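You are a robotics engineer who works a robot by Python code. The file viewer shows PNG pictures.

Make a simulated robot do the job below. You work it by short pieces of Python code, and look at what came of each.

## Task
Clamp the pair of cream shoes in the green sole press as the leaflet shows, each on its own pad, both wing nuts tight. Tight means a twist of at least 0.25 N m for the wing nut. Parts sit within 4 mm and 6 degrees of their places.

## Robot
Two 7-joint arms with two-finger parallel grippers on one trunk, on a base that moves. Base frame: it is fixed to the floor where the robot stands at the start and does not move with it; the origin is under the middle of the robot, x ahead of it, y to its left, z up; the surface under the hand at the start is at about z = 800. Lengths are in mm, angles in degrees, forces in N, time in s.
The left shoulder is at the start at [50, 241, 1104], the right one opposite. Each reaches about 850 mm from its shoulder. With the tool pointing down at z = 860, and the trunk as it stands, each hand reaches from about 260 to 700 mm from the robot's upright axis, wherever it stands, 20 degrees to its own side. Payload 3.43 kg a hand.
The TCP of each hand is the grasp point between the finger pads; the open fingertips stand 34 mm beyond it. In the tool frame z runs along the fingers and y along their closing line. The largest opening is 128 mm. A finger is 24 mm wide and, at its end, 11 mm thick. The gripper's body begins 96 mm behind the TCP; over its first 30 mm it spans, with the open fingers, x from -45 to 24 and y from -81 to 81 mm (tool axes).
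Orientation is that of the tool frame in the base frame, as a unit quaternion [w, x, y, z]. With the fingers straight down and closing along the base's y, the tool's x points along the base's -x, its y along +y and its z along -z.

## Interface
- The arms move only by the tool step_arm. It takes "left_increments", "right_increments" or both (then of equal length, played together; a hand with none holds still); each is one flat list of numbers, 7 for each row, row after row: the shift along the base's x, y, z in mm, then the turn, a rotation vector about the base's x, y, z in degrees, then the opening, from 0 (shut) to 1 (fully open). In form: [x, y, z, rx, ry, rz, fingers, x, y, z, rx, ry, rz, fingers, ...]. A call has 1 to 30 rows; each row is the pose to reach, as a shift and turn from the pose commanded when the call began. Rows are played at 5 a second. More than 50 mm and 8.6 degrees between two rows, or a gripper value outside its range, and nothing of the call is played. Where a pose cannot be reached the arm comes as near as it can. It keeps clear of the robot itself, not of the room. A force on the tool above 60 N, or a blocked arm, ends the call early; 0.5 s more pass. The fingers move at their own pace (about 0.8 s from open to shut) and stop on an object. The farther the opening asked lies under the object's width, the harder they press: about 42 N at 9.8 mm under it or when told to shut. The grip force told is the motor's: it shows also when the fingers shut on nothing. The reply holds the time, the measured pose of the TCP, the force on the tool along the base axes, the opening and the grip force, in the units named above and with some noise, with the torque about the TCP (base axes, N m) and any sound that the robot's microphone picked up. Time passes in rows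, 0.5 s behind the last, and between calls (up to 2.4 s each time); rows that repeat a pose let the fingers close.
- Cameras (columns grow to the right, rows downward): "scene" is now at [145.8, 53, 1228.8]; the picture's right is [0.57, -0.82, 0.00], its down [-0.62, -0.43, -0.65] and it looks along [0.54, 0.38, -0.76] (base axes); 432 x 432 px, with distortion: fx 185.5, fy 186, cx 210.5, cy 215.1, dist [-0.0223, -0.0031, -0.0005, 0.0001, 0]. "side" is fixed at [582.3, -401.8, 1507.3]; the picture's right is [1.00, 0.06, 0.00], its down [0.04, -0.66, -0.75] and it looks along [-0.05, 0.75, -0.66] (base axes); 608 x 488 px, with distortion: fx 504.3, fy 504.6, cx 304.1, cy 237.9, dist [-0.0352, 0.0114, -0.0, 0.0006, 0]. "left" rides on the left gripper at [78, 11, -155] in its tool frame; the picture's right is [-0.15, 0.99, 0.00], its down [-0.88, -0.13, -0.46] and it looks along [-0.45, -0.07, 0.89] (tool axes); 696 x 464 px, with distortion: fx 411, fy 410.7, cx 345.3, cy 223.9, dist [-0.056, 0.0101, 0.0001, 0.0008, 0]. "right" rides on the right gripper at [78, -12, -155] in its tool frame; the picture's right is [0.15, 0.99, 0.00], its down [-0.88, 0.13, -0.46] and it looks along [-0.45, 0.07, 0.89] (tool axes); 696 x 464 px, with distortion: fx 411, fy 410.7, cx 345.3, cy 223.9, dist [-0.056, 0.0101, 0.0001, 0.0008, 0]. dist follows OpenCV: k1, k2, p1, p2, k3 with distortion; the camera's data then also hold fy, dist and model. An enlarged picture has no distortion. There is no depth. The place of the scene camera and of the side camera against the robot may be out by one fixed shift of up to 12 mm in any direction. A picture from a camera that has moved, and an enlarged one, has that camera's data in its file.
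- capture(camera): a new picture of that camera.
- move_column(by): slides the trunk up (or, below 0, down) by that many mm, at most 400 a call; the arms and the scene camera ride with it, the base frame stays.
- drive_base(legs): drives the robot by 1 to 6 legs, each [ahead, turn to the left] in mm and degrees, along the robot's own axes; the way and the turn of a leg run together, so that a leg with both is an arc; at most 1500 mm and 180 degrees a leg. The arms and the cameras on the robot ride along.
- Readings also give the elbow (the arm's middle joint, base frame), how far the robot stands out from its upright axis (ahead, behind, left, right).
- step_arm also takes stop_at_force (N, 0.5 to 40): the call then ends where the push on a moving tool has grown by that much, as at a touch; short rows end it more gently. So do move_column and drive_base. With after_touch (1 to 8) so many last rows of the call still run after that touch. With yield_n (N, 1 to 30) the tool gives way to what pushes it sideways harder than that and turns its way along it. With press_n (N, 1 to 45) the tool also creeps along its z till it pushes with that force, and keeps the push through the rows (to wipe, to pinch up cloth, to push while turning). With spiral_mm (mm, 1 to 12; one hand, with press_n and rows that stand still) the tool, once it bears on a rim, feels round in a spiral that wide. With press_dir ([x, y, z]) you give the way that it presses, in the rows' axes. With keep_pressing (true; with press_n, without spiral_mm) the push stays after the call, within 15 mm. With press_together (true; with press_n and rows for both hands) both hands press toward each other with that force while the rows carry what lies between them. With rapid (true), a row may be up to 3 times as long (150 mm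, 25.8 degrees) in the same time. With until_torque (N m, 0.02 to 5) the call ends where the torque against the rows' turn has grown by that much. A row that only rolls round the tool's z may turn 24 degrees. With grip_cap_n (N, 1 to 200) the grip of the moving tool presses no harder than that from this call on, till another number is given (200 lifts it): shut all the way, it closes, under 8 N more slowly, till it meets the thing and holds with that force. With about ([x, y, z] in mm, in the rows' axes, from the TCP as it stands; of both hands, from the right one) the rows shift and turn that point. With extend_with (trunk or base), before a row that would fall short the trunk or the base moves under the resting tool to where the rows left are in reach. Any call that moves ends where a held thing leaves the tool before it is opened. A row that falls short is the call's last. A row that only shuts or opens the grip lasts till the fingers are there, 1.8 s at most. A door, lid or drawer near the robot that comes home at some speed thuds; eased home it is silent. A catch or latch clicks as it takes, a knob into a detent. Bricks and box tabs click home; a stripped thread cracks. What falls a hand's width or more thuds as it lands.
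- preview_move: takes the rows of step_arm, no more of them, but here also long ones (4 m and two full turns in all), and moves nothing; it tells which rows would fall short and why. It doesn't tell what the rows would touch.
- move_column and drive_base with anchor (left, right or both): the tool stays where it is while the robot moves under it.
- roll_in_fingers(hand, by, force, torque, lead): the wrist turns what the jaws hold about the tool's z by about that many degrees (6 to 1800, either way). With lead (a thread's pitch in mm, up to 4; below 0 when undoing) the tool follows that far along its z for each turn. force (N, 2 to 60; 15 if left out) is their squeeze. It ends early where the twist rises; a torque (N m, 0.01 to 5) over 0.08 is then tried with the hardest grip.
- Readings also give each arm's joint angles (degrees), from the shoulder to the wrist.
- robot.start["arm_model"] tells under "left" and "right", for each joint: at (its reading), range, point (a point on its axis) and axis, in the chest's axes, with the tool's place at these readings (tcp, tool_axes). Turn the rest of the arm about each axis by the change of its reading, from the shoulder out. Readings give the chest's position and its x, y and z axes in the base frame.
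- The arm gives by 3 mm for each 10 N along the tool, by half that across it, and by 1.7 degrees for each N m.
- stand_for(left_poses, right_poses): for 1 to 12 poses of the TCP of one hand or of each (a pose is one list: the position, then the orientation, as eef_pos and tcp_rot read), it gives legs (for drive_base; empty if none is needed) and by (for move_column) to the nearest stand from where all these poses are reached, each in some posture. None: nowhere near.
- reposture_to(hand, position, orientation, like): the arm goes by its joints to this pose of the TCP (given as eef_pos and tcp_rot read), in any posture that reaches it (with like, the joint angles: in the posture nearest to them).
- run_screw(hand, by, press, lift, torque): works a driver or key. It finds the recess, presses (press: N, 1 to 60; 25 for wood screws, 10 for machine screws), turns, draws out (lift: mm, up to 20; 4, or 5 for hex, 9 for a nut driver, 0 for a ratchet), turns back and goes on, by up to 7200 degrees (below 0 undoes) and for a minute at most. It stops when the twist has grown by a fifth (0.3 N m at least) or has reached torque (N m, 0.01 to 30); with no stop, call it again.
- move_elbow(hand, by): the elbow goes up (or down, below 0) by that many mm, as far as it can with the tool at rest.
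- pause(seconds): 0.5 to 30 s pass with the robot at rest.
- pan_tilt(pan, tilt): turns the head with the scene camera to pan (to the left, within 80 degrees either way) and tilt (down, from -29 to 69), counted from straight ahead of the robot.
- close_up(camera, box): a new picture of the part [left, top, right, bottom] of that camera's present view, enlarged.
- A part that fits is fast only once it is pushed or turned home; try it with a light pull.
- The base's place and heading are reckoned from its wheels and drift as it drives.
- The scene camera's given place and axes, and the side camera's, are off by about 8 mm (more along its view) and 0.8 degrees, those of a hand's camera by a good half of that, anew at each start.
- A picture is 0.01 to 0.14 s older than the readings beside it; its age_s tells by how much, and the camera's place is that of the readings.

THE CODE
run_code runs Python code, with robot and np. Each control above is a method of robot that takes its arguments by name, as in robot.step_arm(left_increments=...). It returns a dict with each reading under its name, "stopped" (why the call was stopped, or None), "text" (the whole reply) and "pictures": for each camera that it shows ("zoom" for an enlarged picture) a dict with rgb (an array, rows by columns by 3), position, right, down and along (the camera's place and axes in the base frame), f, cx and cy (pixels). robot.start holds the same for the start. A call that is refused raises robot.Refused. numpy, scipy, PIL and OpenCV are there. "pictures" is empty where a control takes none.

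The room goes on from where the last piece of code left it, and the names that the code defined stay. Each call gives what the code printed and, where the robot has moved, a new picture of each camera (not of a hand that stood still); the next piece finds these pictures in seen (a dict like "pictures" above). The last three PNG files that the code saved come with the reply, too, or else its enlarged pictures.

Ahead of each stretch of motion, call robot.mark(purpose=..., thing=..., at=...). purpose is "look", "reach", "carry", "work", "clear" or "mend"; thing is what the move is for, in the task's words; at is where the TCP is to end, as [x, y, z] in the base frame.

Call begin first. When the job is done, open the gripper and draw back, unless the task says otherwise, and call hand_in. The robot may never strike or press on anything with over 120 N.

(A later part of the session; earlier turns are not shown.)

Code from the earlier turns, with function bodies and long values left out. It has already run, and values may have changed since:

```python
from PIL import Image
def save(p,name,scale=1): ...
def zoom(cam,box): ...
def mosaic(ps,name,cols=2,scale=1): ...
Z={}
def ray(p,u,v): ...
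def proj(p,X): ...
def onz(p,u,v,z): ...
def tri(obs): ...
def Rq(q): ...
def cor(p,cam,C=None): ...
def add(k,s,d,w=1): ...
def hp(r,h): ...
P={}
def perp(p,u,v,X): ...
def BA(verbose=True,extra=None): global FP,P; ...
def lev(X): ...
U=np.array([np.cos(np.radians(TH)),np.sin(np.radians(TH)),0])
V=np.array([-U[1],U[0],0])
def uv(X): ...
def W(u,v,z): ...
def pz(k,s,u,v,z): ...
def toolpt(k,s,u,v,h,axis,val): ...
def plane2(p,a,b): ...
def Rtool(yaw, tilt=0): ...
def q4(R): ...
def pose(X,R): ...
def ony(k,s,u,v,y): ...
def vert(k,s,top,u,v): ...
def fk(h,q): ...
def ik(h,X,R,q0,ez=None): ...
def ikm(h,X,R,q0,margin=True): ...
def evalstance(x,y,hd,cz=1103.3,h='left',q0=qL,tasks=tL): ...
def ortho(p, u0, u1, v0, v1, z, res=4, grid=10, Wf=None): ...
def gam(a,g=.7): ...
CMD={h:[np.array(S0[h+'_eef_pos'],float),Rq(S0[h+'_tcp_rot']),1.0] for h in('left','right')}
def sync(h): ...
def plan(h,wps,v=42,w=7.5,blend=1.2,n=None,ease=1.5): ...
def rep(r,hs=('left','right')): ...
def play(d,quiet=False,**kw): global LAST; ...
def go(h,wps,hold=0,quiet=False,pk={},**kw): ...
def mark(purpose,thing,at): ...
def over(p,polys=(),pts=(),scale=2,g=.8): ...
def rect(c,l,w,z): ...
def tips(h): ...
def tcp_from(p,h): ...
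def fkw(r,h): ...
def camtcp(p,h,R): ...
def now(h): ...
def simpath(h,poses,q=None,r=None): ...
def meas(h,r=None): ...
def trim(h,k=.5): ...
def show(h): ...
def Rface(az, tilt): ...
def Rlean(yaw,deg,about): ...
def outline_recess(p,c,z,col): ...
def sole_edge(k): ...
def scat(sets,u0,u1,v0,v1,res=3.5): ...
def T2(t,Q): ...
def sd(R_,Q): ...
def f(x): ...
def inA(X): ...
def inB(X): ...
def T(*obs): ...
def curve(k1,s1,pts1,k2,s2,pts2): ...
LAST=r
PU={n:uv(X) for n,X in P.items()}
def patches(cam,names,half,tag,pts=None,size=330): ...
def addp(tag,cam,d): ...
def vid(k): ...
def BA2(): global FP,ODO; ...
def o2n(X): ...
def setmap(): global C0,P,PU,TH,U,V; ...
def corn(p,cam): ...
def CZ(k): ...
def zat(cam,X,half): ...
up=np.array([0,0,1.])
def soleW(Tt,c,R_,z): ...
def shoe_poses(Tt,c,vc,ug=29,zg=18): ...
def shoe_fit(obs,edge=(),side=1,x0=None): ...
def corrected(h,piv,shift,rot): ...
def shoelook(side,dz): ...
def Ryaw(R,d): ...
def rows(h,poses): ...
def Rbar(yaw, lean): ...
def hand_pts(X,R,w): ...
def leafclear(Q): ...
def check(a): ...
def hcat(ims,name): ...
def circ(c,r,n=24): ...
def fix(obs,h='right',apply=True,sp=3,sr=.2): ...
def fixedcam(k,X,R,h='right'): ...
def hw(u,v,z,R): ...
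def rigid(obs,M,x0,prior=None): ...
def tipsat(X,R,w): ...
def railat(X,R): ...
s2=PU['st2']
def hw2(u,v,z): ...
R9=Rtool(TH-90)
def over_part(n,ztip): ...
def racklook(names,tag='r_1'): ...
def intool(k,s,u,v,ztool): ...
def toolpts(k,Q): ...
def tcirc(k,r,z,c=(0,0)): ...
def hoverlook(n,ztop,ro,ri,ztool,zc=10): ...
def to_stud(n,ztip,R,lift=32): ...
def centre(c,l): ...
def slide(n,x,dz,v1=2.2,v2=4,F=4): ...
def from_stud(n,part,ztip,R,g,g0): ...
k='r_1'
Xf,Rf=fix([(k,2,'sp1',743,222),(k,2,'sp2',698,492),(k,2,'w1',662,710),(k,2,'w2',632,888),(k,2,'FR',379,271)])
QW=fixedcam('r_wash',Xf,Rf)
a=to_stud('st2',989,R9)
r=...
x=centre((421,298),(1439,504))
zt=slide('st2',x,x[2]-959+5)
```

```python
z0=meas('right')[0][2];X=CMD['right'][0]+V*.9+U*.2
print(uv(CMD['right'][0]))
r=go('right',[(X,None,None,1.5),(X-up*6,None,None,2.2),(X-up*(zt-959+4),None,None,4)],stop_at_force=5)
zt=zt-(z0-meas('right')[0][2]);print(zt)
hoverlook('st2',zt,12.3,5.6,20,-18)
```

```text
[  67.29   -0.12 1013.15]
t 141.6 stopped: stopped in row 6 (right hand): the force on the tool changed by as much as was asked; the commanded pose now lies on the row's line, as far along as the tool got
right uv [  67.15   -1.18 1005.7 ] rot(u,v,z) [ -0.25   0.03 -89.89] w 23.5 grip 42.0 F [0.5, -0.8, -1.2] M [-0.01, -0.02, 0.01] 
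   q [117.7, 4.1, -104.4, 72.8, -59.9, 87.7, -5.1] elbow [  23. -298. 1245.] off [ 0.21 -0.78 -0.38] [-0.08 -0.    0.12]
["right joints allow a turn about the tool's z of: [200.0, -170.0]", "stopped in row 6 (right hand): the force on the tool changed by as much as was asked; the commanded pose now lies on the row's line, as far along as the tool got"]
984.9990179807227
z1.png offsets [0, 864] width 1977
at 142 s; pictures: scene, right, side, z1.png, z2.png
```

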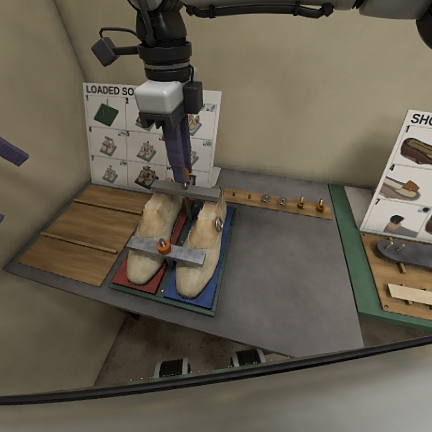

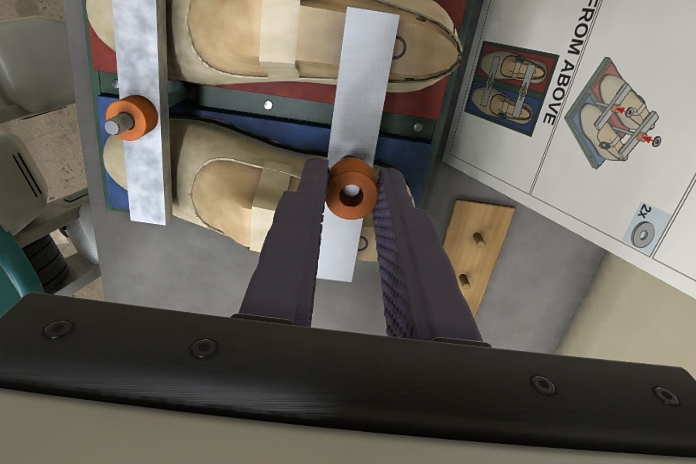

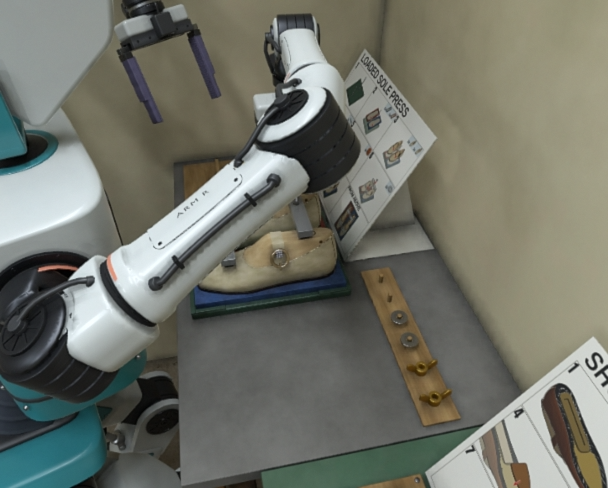

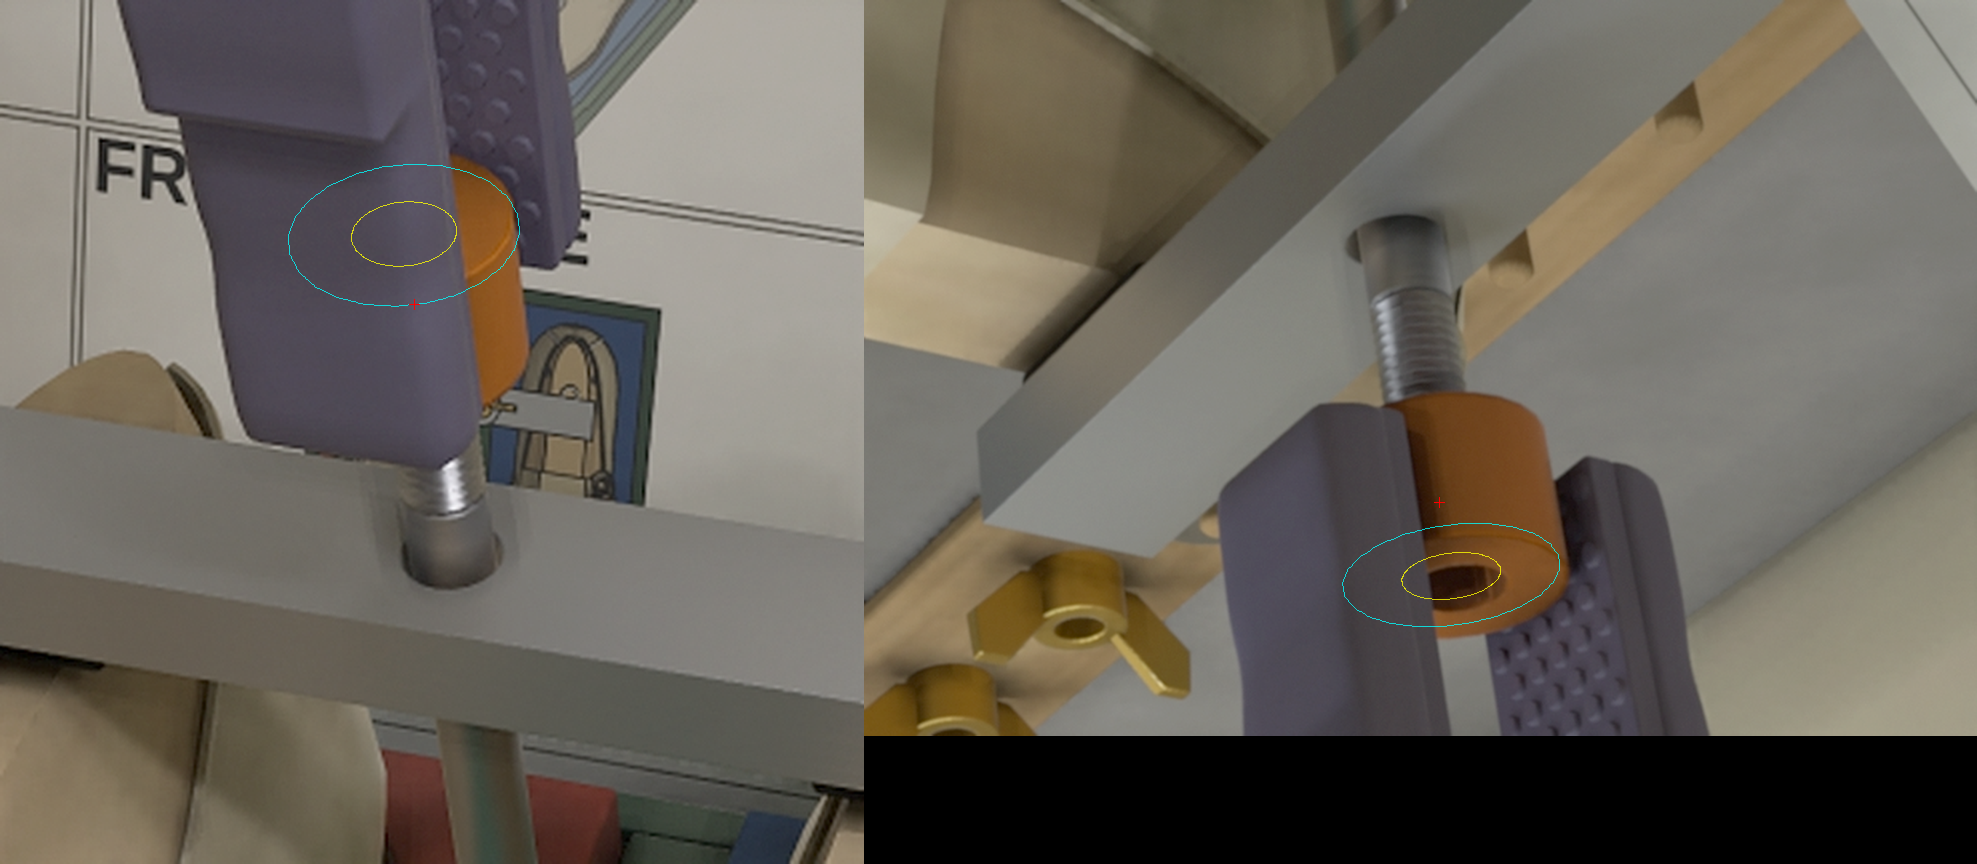

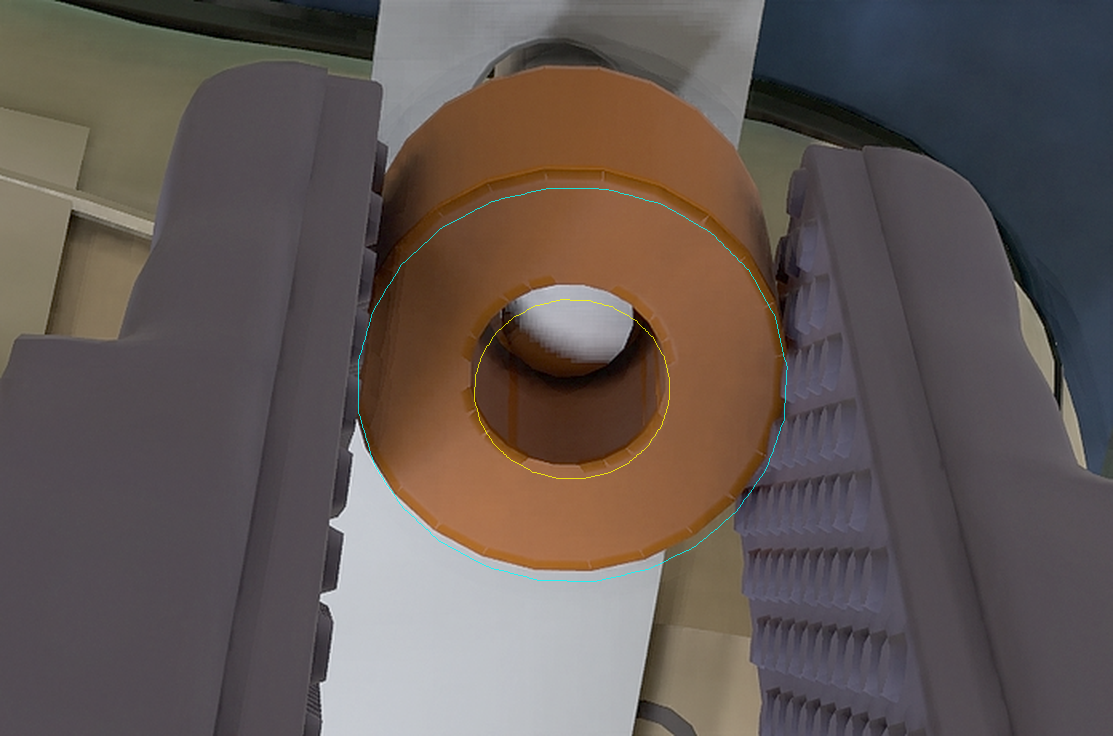

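```python
z0=meas('right')[0][2];zt=986.;X=CMD['right'][0].copy()
print(uv(X))
r=go('right',[(X-up*(zt-959+3),None,None,4)],stop_at_force=11)
zt=zt-(z0-meas('right')[0][2]);print(zt)
hoverlook('st2',zt,12.3,5.6,20,-18)
```

```text
[  67.15   -0.37 1006.08]
t 143.8 stopped: stopped in row 8 (right hand): the force on the tool changed by as much as was asked; the commanded pose now lies on the row's line, as far along as the tool got
right uv [ 66.96   0.01 988.2 ] rot(u,v,z) [  0.08  -0.4  -89.96] w 23.5 grip 42.1 F [1.6, -0.6, 1.3] M [-0.01, -0.02, -0.02] 
   q [116.2, 4.4, -105.3, 74.8, -61.5, 85.6, -3.9] elbow [  31. -297. 1236.] off [-0.17  0.14  0.11] [-0.02 -0.1   0.09]
["right joints allow a turn about the tool's z of: [200.0, -170.0]", "stopped in row 8 (right hand): the force on the tool changed by as much as was asked; the commanded pose now lies on the row's line, as far along as the tool got"]
968.0105900609827
z1.png offsets [0, 864] width 1977
at 144 s; pictures: scene, right, side, z1.png, z2.png
```

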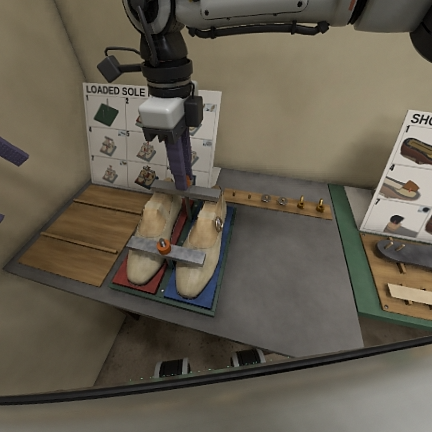

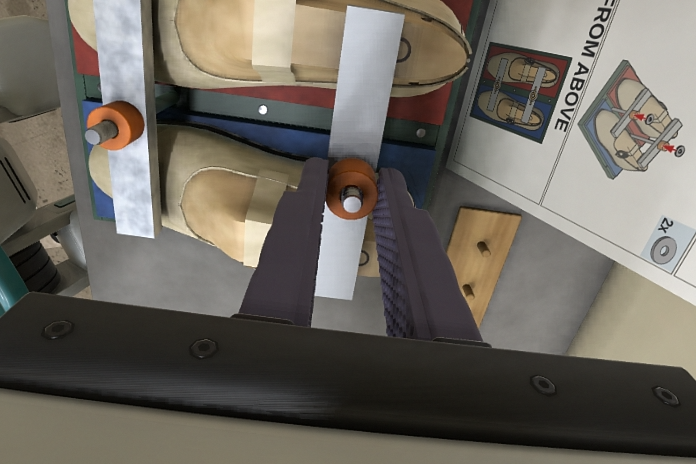

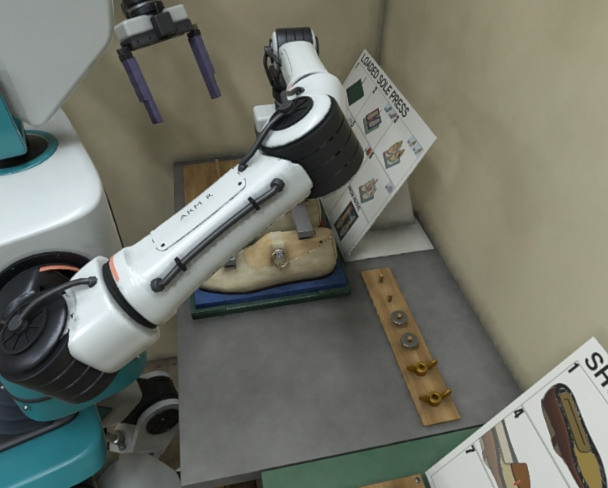

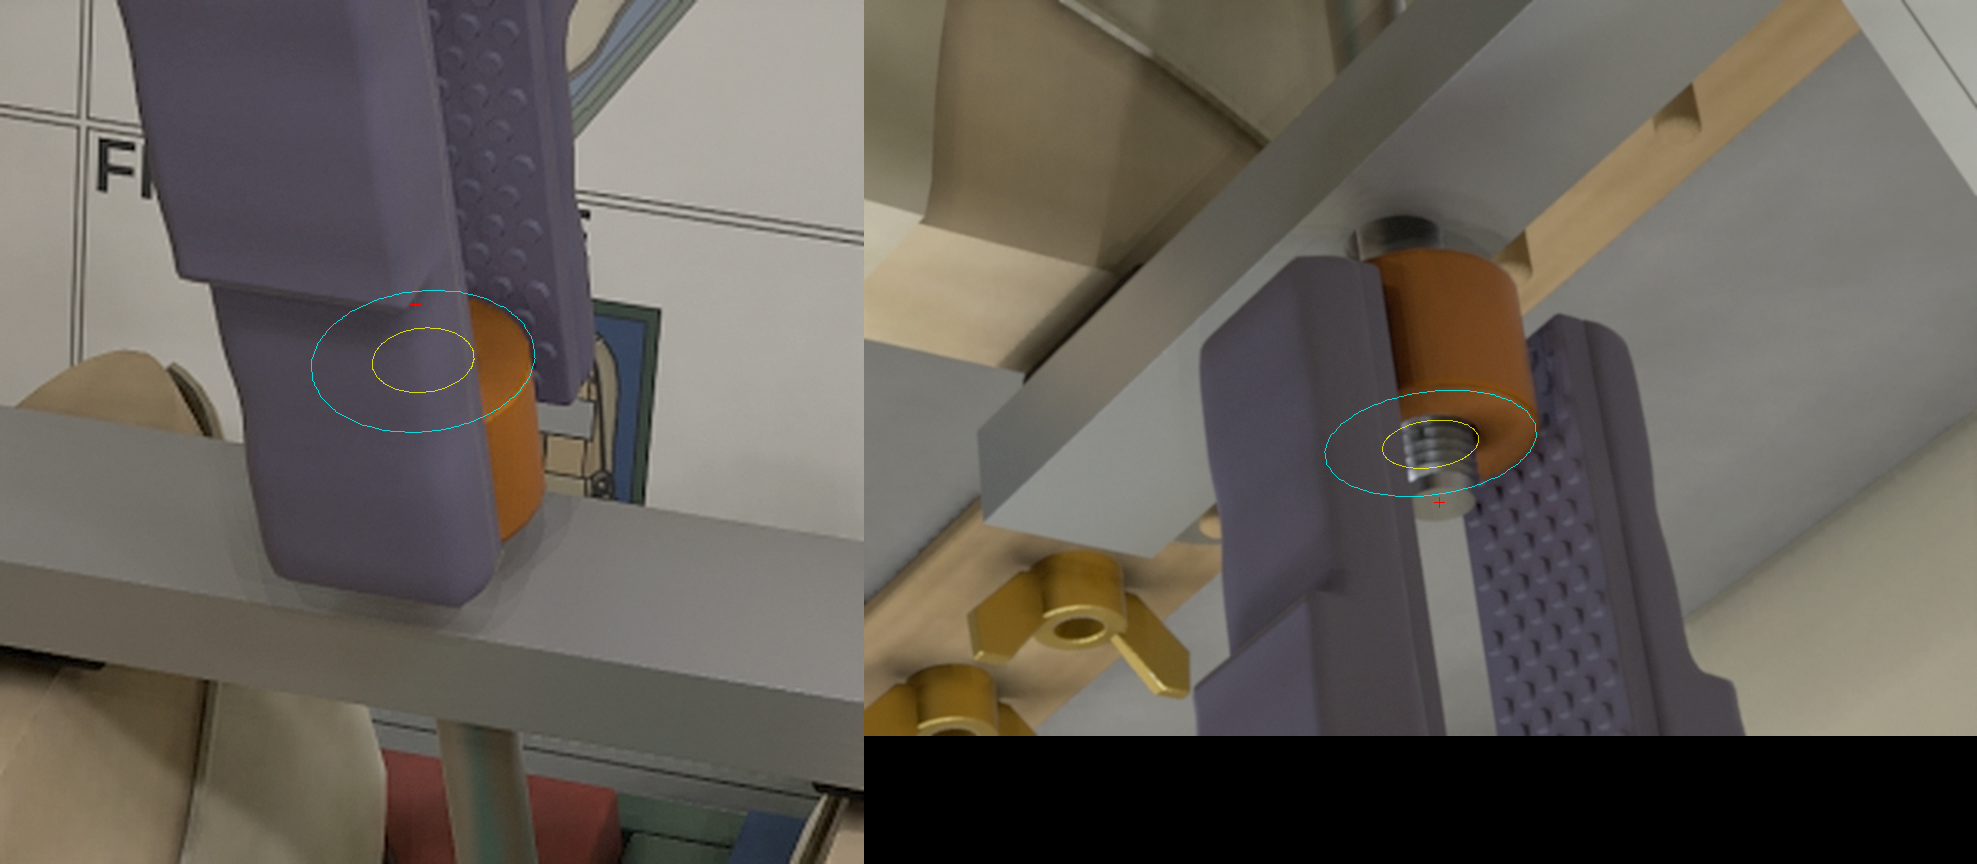

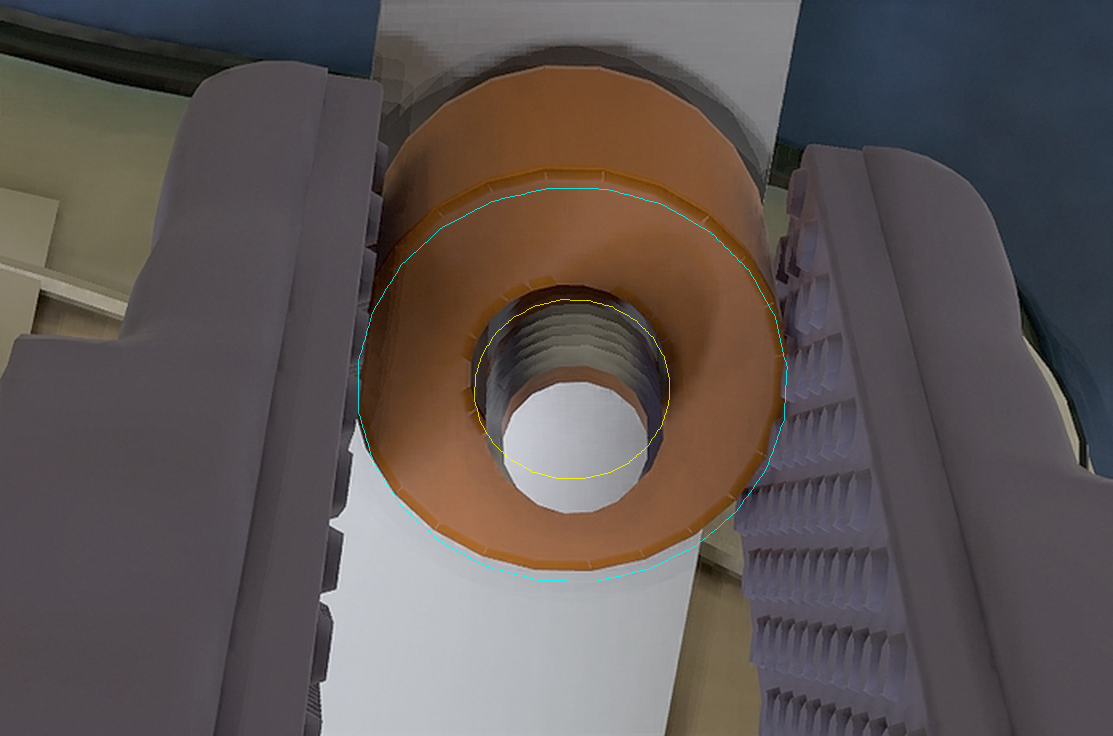

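```python
p=CZ('r_1')
def px(u,v,s=1.6,off=0): return ((u-off+.5)/s-.5,(v+.5)/s-.5)
a=onz(p,*px(575,447),975.6);b=onz(p,*px(567,374),967.2);print(uv(a),uv(b),uv(a)-uv(b))
print(LAST['text'])
```

```text
[ 67.3   -0.41 975.6 ] [ 66.86   0.26 967.2 ] [ 0.44 -0.67  8.4 ]
clock: 143.8
left_eef_pos: [291.8, 478.6, 1085.2]
left_tcp_rot: [0.212, 0.324, 0.919, -0.073]
left_force: [0.1, 0.0, 0.4]
left_moment: [0.0, 0.01, -0.02]
left_gripper_width: 127.9
left_gripper_force: 0.1
left_joint angles: [2.5, 131.0, 10.0, 112.8, 153.6, -68.9, -56.0]
left_elbow: [-77.2, 465.5, 1312.4]
right_eef_pos: [520.3, 337.4, 988.2]
right_tcp_rot: [0.003, 0.606, 0.795, 0.001]
right_force: [1.6, -0.6, 1.3]
right_moment: [-0.01, -0.02, -0.02]
right_gripper_width: 23.5
right_gripper_force: 42.1
right_joint angles: [116.2, 4.4, -105.3, 74.8, -61.5, 85.6, -3.9]
right_elbow: [563.9, 41.9, 1235.8]
right joints allow a turn about the tool's z of: [200.0, -170.0]
trunk travel left (down, up): [-277.0, 124.0]
robot x, y, heading: [147.9, 43.5, 35.8]
stands out: [540.0, 280.0, 546.0, 311.0]
chest position: [150.2, 45.7, 1104.9]
chest axes: [[0.8108, 0.5853, 0.0001], [-0.5853, 0.8108, 0.0001], [0.0, -0.0002, 1.0]]
head pan, tilt: [-5.9, 49.9]
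stopped in row 8 (right hand): the force on the tool changed by as much as was asked; the commanded pose now lies on the row's line, as far along as the tool got
at 144 s; pictures: none, as the robot has not moved
```

```python
z0=meas('right')[0][2];zt=967.2;X=CMD['right'][0]+U*.44-V*.67
print(uv(X))
r=go('right',[(X,None,None,1.),(X-up*(zt-959+3),None,None,2)],stop_at_force=8)
zt=zt-(z0-meas('right')[0][2]);print(zt)
hoverlook('st2',zt,12.3,5.6,20,-18)
```

```text
[ 67.52  -0.83 988.09]
t 145.3 stopped: stopped in row 5 (right hand): the force on the tool changed by as much as was asked; the commanded pose now lies on the row's line, as far along as the tool got
right uv [ 66.96   0.01 988.2 ] rot(u,v,z) [ -0.14  -0.11 -89.96] w 23.5 grip 41.6 F [0.2, 0.1, 1.0] M [-0.02, -0.03, 0.02] 
   q [116.2, 4.5, -105.2, 74.8, -61.5, 85.6, -3.9] elbow [  31. -297. 1236.] off [-0.15  0.14  0.12] [-0.04  0.04  0.1 ]
["right joints allow a turn about the tool's z of: [200.0, -170.0]", "stopped in row 5 (right hand): the force on the tool changed by as much as was asked; the commanded pose now lies on the row's line, as far along as the tool got"]
967.1867833758648
z1.png offsets [0, 864] width 1977
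at 145 s; pictures: scene, side, z1.png, z2.png
```

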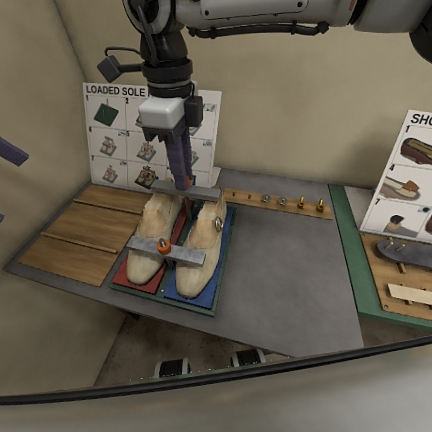

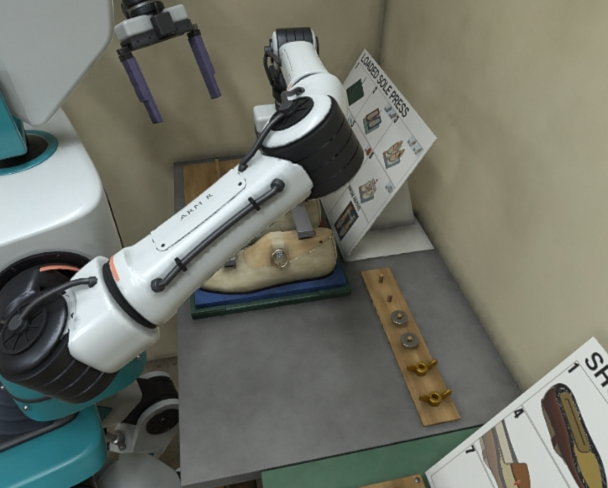

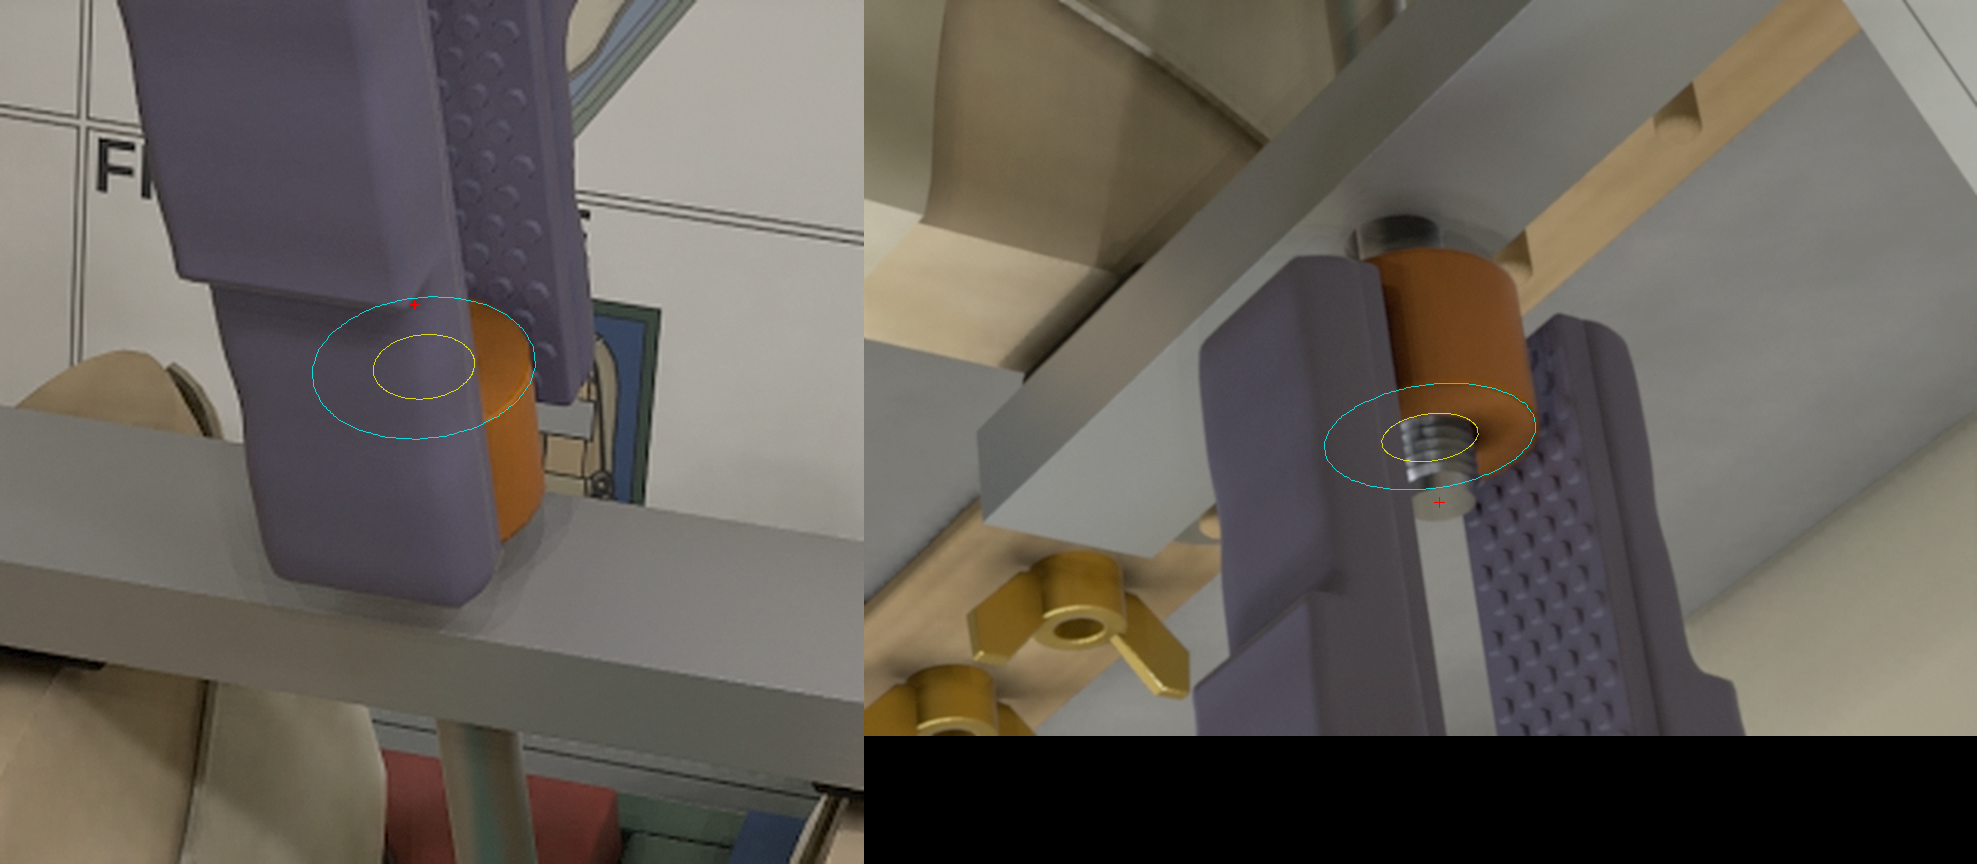

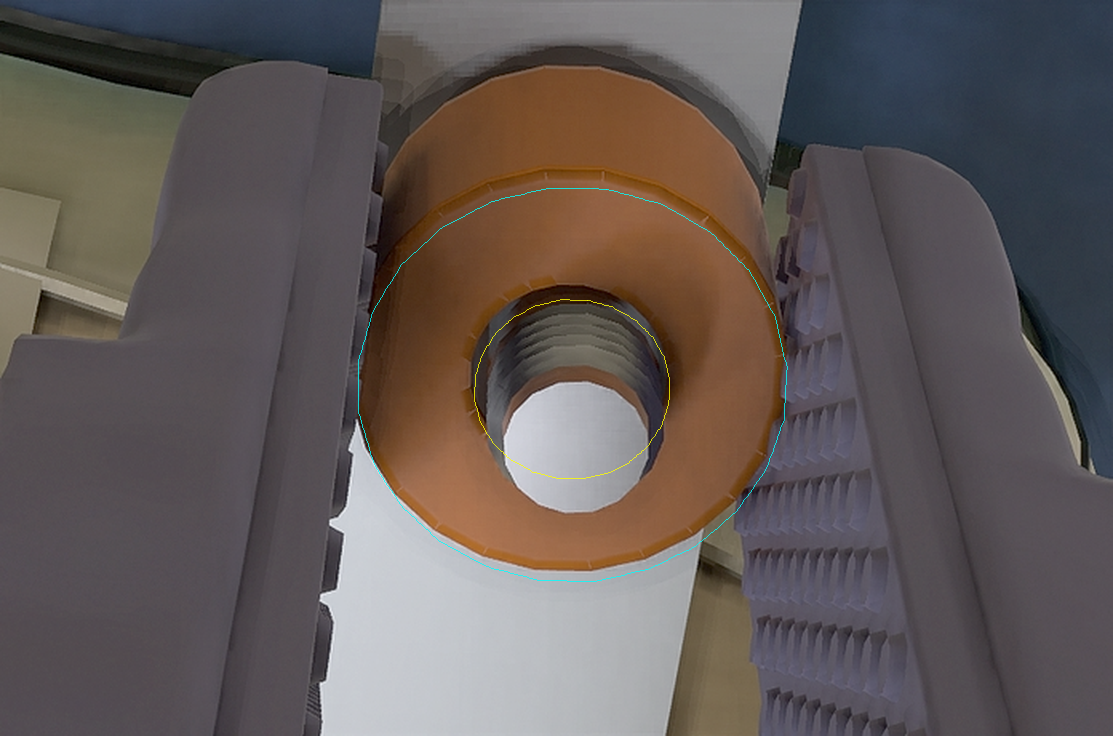

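```python
z0=meas('right')[0][2];zt=967.2;X=CMD['right'][0]+U*.5-V*.7
a=[(X+up*2.2,CMD['right'][1],0)]*3+[(X+up*z,CMD['right'][1],0) for z in (1,-.5,-2.5,-5,-7.5,-9.5,-11.5)]
r=play({'right':a},stop_at_force=8)
zt=zt-(z0-meas('right')[0][2]);print(zt)
hoverlook('st2',zt,12.3,5.6,20,-18)
```

```text
t 147.5 stopped: stopped in row 8 (right hand): the force on the tool changed by as much as was asked; the commanded pose now lies on the row's line, as far along as the tool got
right uv [ 67.76  -0.83 987.6 ] rot(u,v,z) [ -0.14  -0.11 -89.96] w 23.5 grip 41.7 F [-0.7, 0.0, 1.5] M [0.0, -0.04, 0.0] 
   q [116.1, 4.6, -105.1, 74.7, -61.7, 85.8, -4.0] elbow [  28. -296. 1235.] off [-0.69 -0.01 -0.25] [-0.08  0.07  0.11]
["right joints allow a turn about the tool's z of: [200.0, -170.0]", "stopped in row 8 (right hand): the force on the tool changed by as much as was asked; the commanded pose now lies on the row's line, as far along as the tool got"]
966.9740703558276
z1.png offsets [0, 864] width 1977
at 148 s; pictures: scene, side, z1.png, z2.png
```

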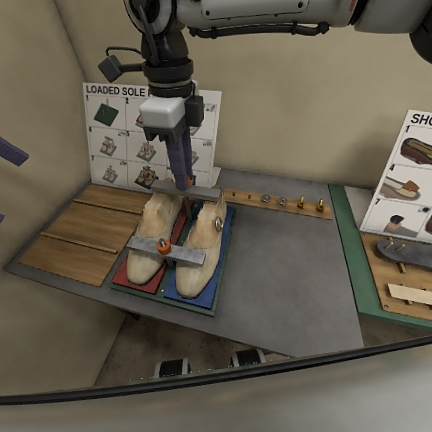

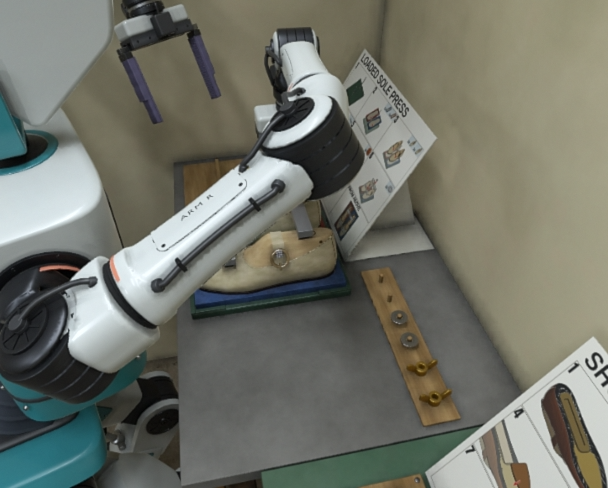

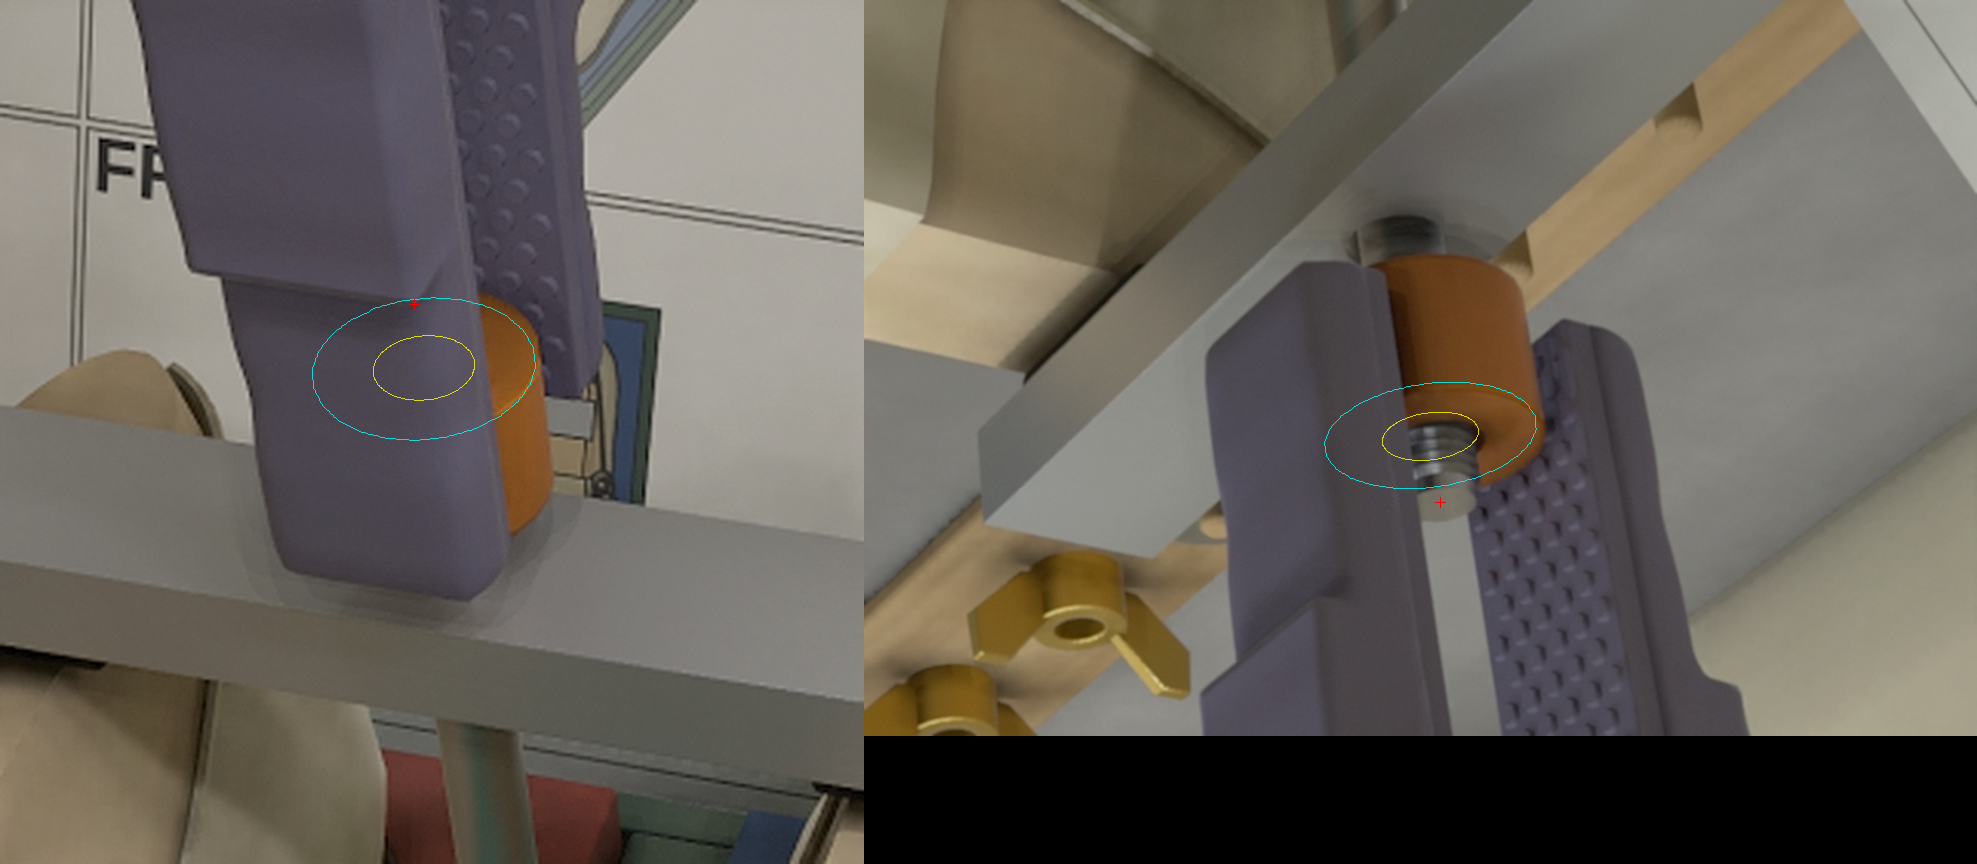

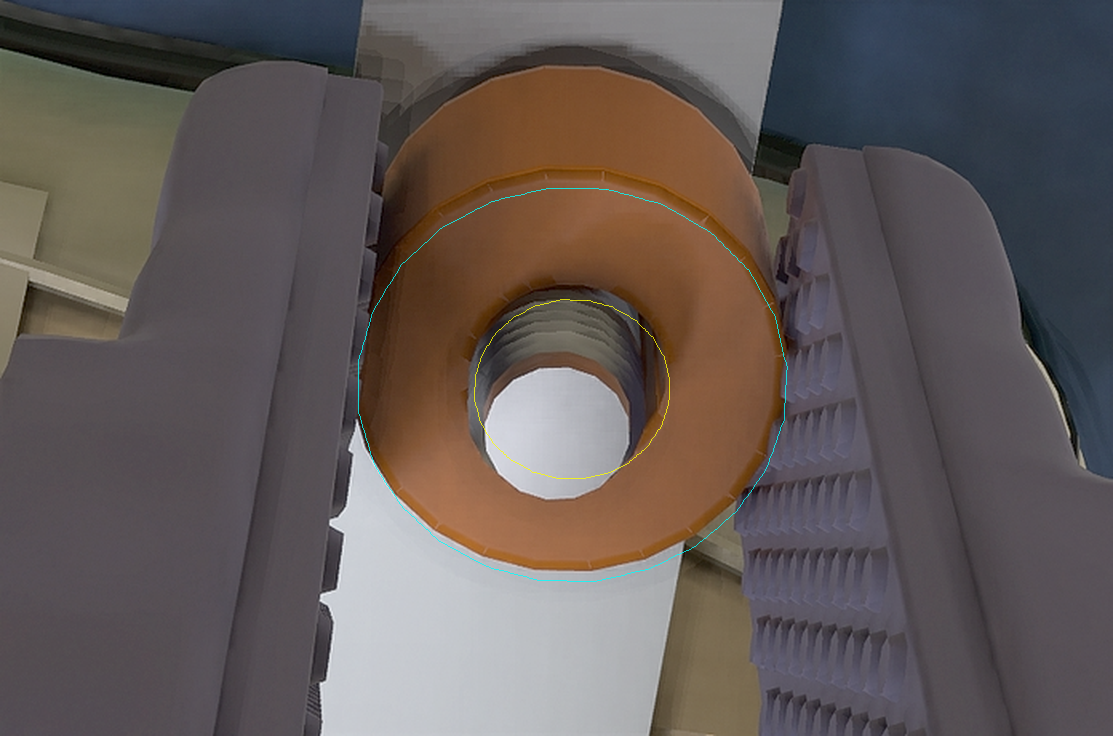

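```python
z0=meas('right')[0][2];zt=967.2
mark('work','orange spacer',W(s2[0],s2[1],979))
r=robot.step_arm(right_increments=[0,0,0,0,0,0,0]*3,press_n=6,spiral_mm=1.5);LAST=r
rep(r,['right']);sync('right')
zt=zt-(z0-meas('right')[0][2]);print(zt)
hoverlook('st2',zt,12.3,5.6,20,-18)
```

```text
t 153.1 stopped: stopped in row 3 (right hand): it sank and bears again, or is held from two sides; the commanded pose is now the measured one
right uv [ 68.04  -0.59 978.9 ] rot(u,v,z) [ -0.14  -0.11 -89.96] w 23.5 grip 42.1 F [1.1, -0.2, 0.7] M [0.0, -0.05, -0.03] 
   q [115.2, 4.9, -105.2, 75.8, -62.4, 84.8, -3.4] elbow [  29. -297. 1232.] off [-0.49  0.29 -8.95] [-0.08  0.07  0.11]
["right joints allow a turn about the tool's z of: [200.0, -170.0]", 'the right tool went since the first touch: [-1.0, -0.9, -9.2]', 'stopped in row 3 (right hand): it sank and bears again, or is held from two sides; the commanded pose is now the measured one']
958.4868494872626
z1.png offsets [0, 864] width 1977
at 153 s; pictures: scene, right, side, z1.png, z2.png
```

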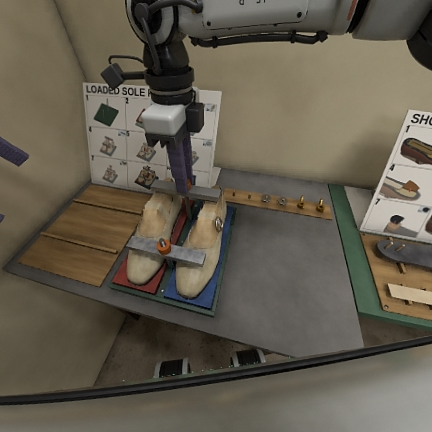

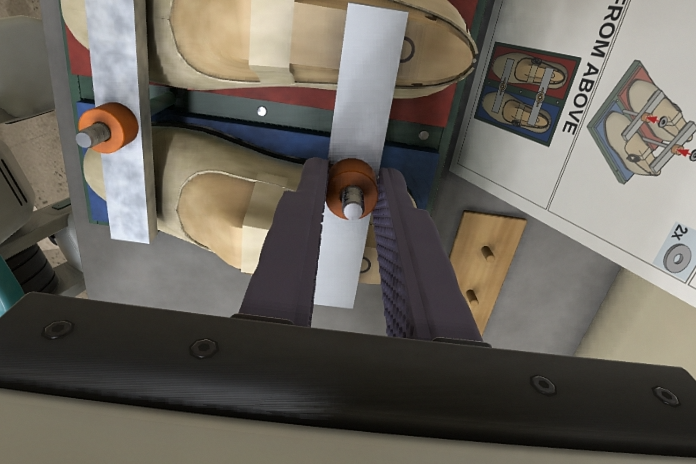

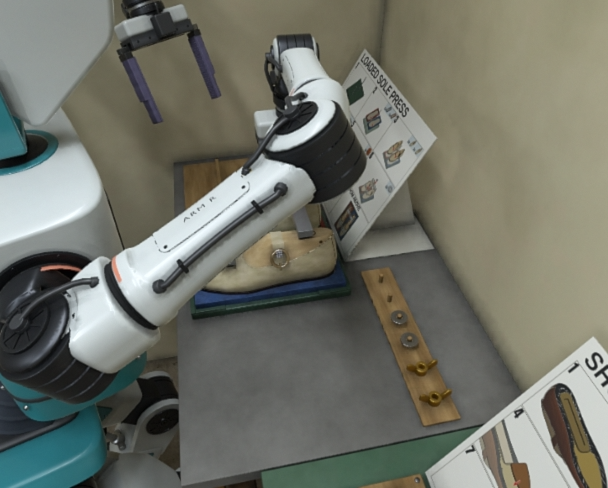

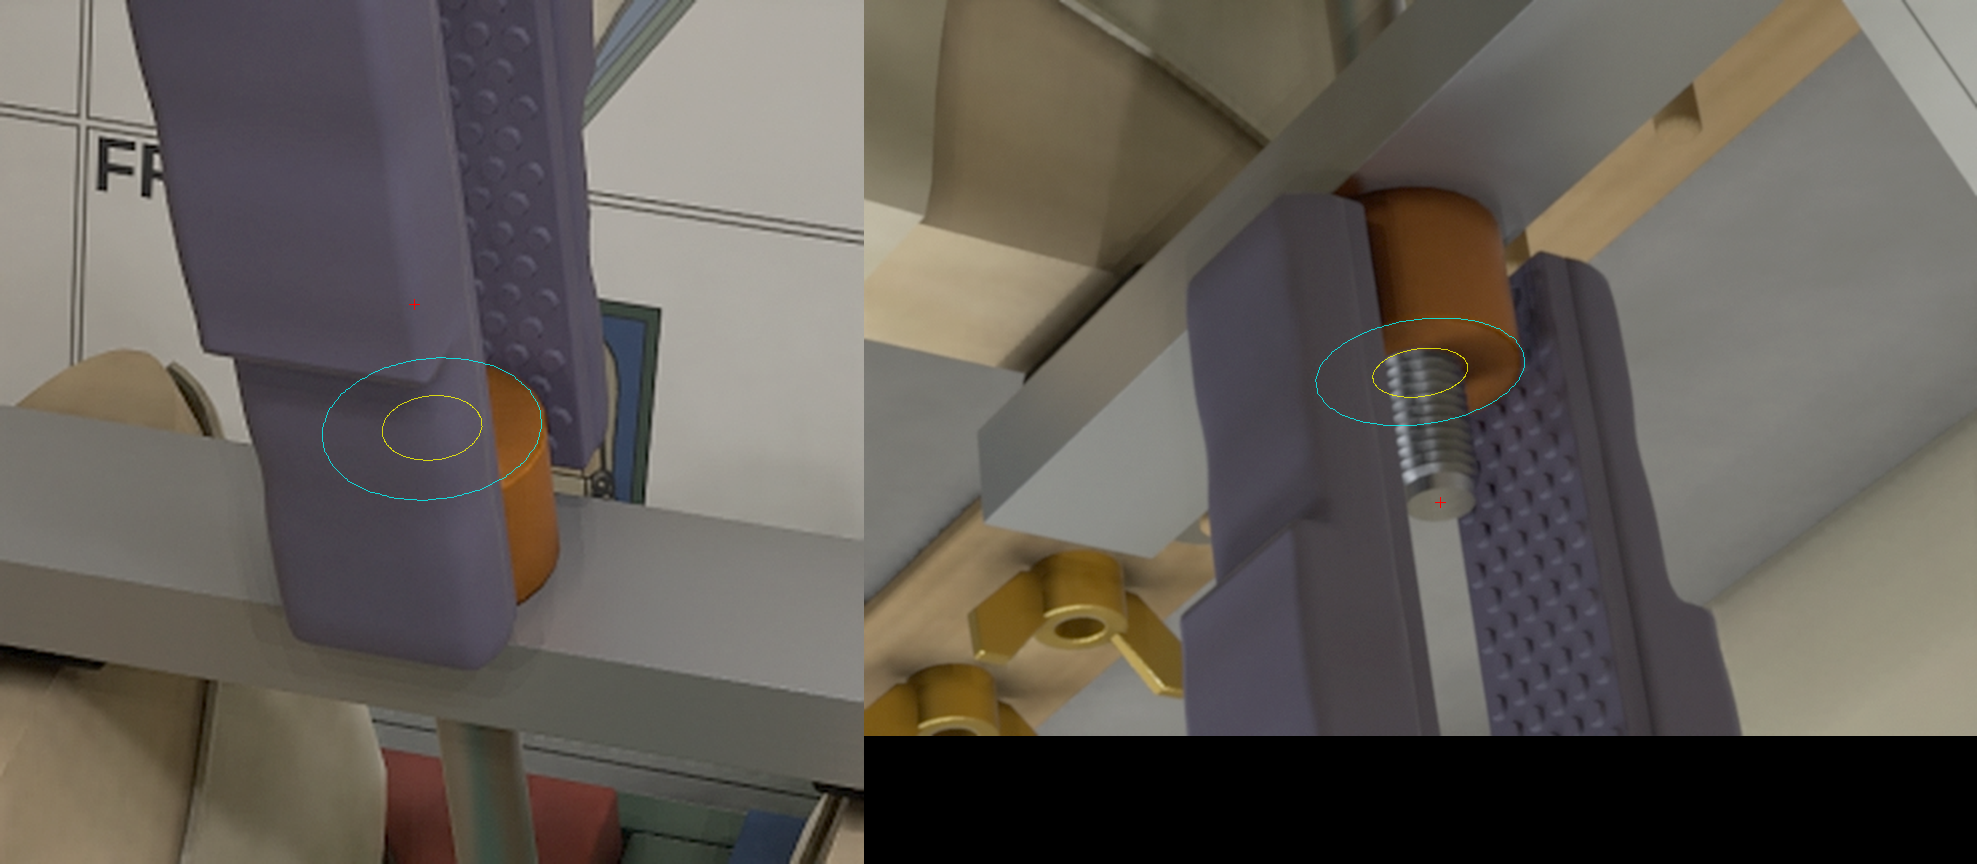

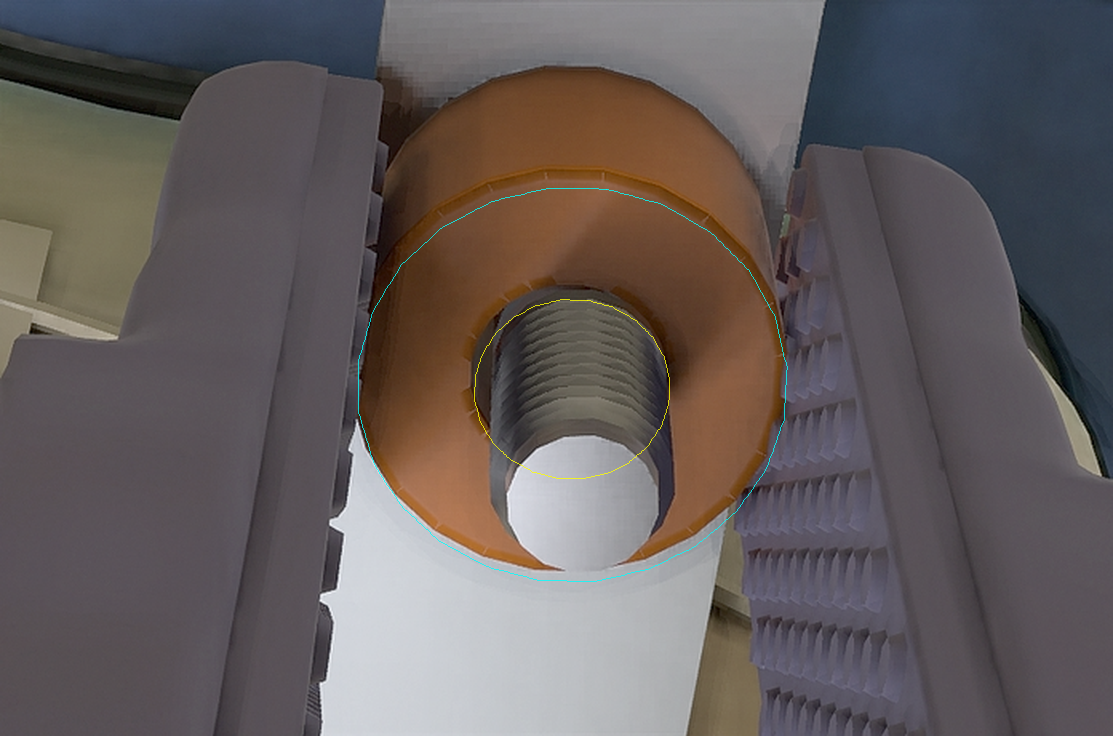

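```python
print({k:PU[k].round(1) for k in PU if k[0] in 'wns'})
Xw=(P['w1']+P['w2'])/2
Z['s_w']=zat('side',Xw,28);Z['c_w']=zat('scene',Xw,22);Z['l_w']=zat('left',P['w2'],40)
def wp(z,r=15): return [circ(P[n]*[1,1,0]+up*z,r) for n in ('w1','w2')]
hcat([over(CZ('s_w'),wp(815),[P['w1'],P['w2']],1.5,.8),over(CZ('c_w'),wp(815),[P['w1'],P['w2']],2,.8)],'z1.png')
Image.fromarray(over(CZ('l_w'),wp(815),[P['w1'],P['w2']],2,.8)).save('z2.png')
Image.fromarray(over(QW,wp(815),[P['w1'],P['w2']],1.5,.8)).save('z3.png')
```

```text
{'n1': array([ 211. , -306.4,  818.3]), 's1a': array([ -42.5, -224.8,  893.1]), 's1b': array([ -22.9, -227.2,  892.2]), 's1c': array([ -40.1, -192.7,  892.7]), 's1d': array([ -20.2, -193.8,  892.1]), 's2a': array([  -1.8, -346.7,  892.2]), 's2b': array([  18.1, -346.9,  892.5]), 's2c': array([  -0.5, -313.4,  892.3]), 's2d': array([  19.4, -314. ,  891.8]), 'sp1': array([ 210.9, -100.2,  823.5]), 'sp2': array([ 211. , -150.6,  823.4]), 'st1': array([-70.2,  -0. , 934. ]), 'st2': array([ 68.3,  -0.1, 975.6]), 'w1': array([ 211.4, -200.8,  821.9]), 'w2': array([ 211.2, -251.2,  821.9])}
z1.png offsets [0, 912] width 1776
at 153 s; pictures: z1.png, z2.png, z3.png
```

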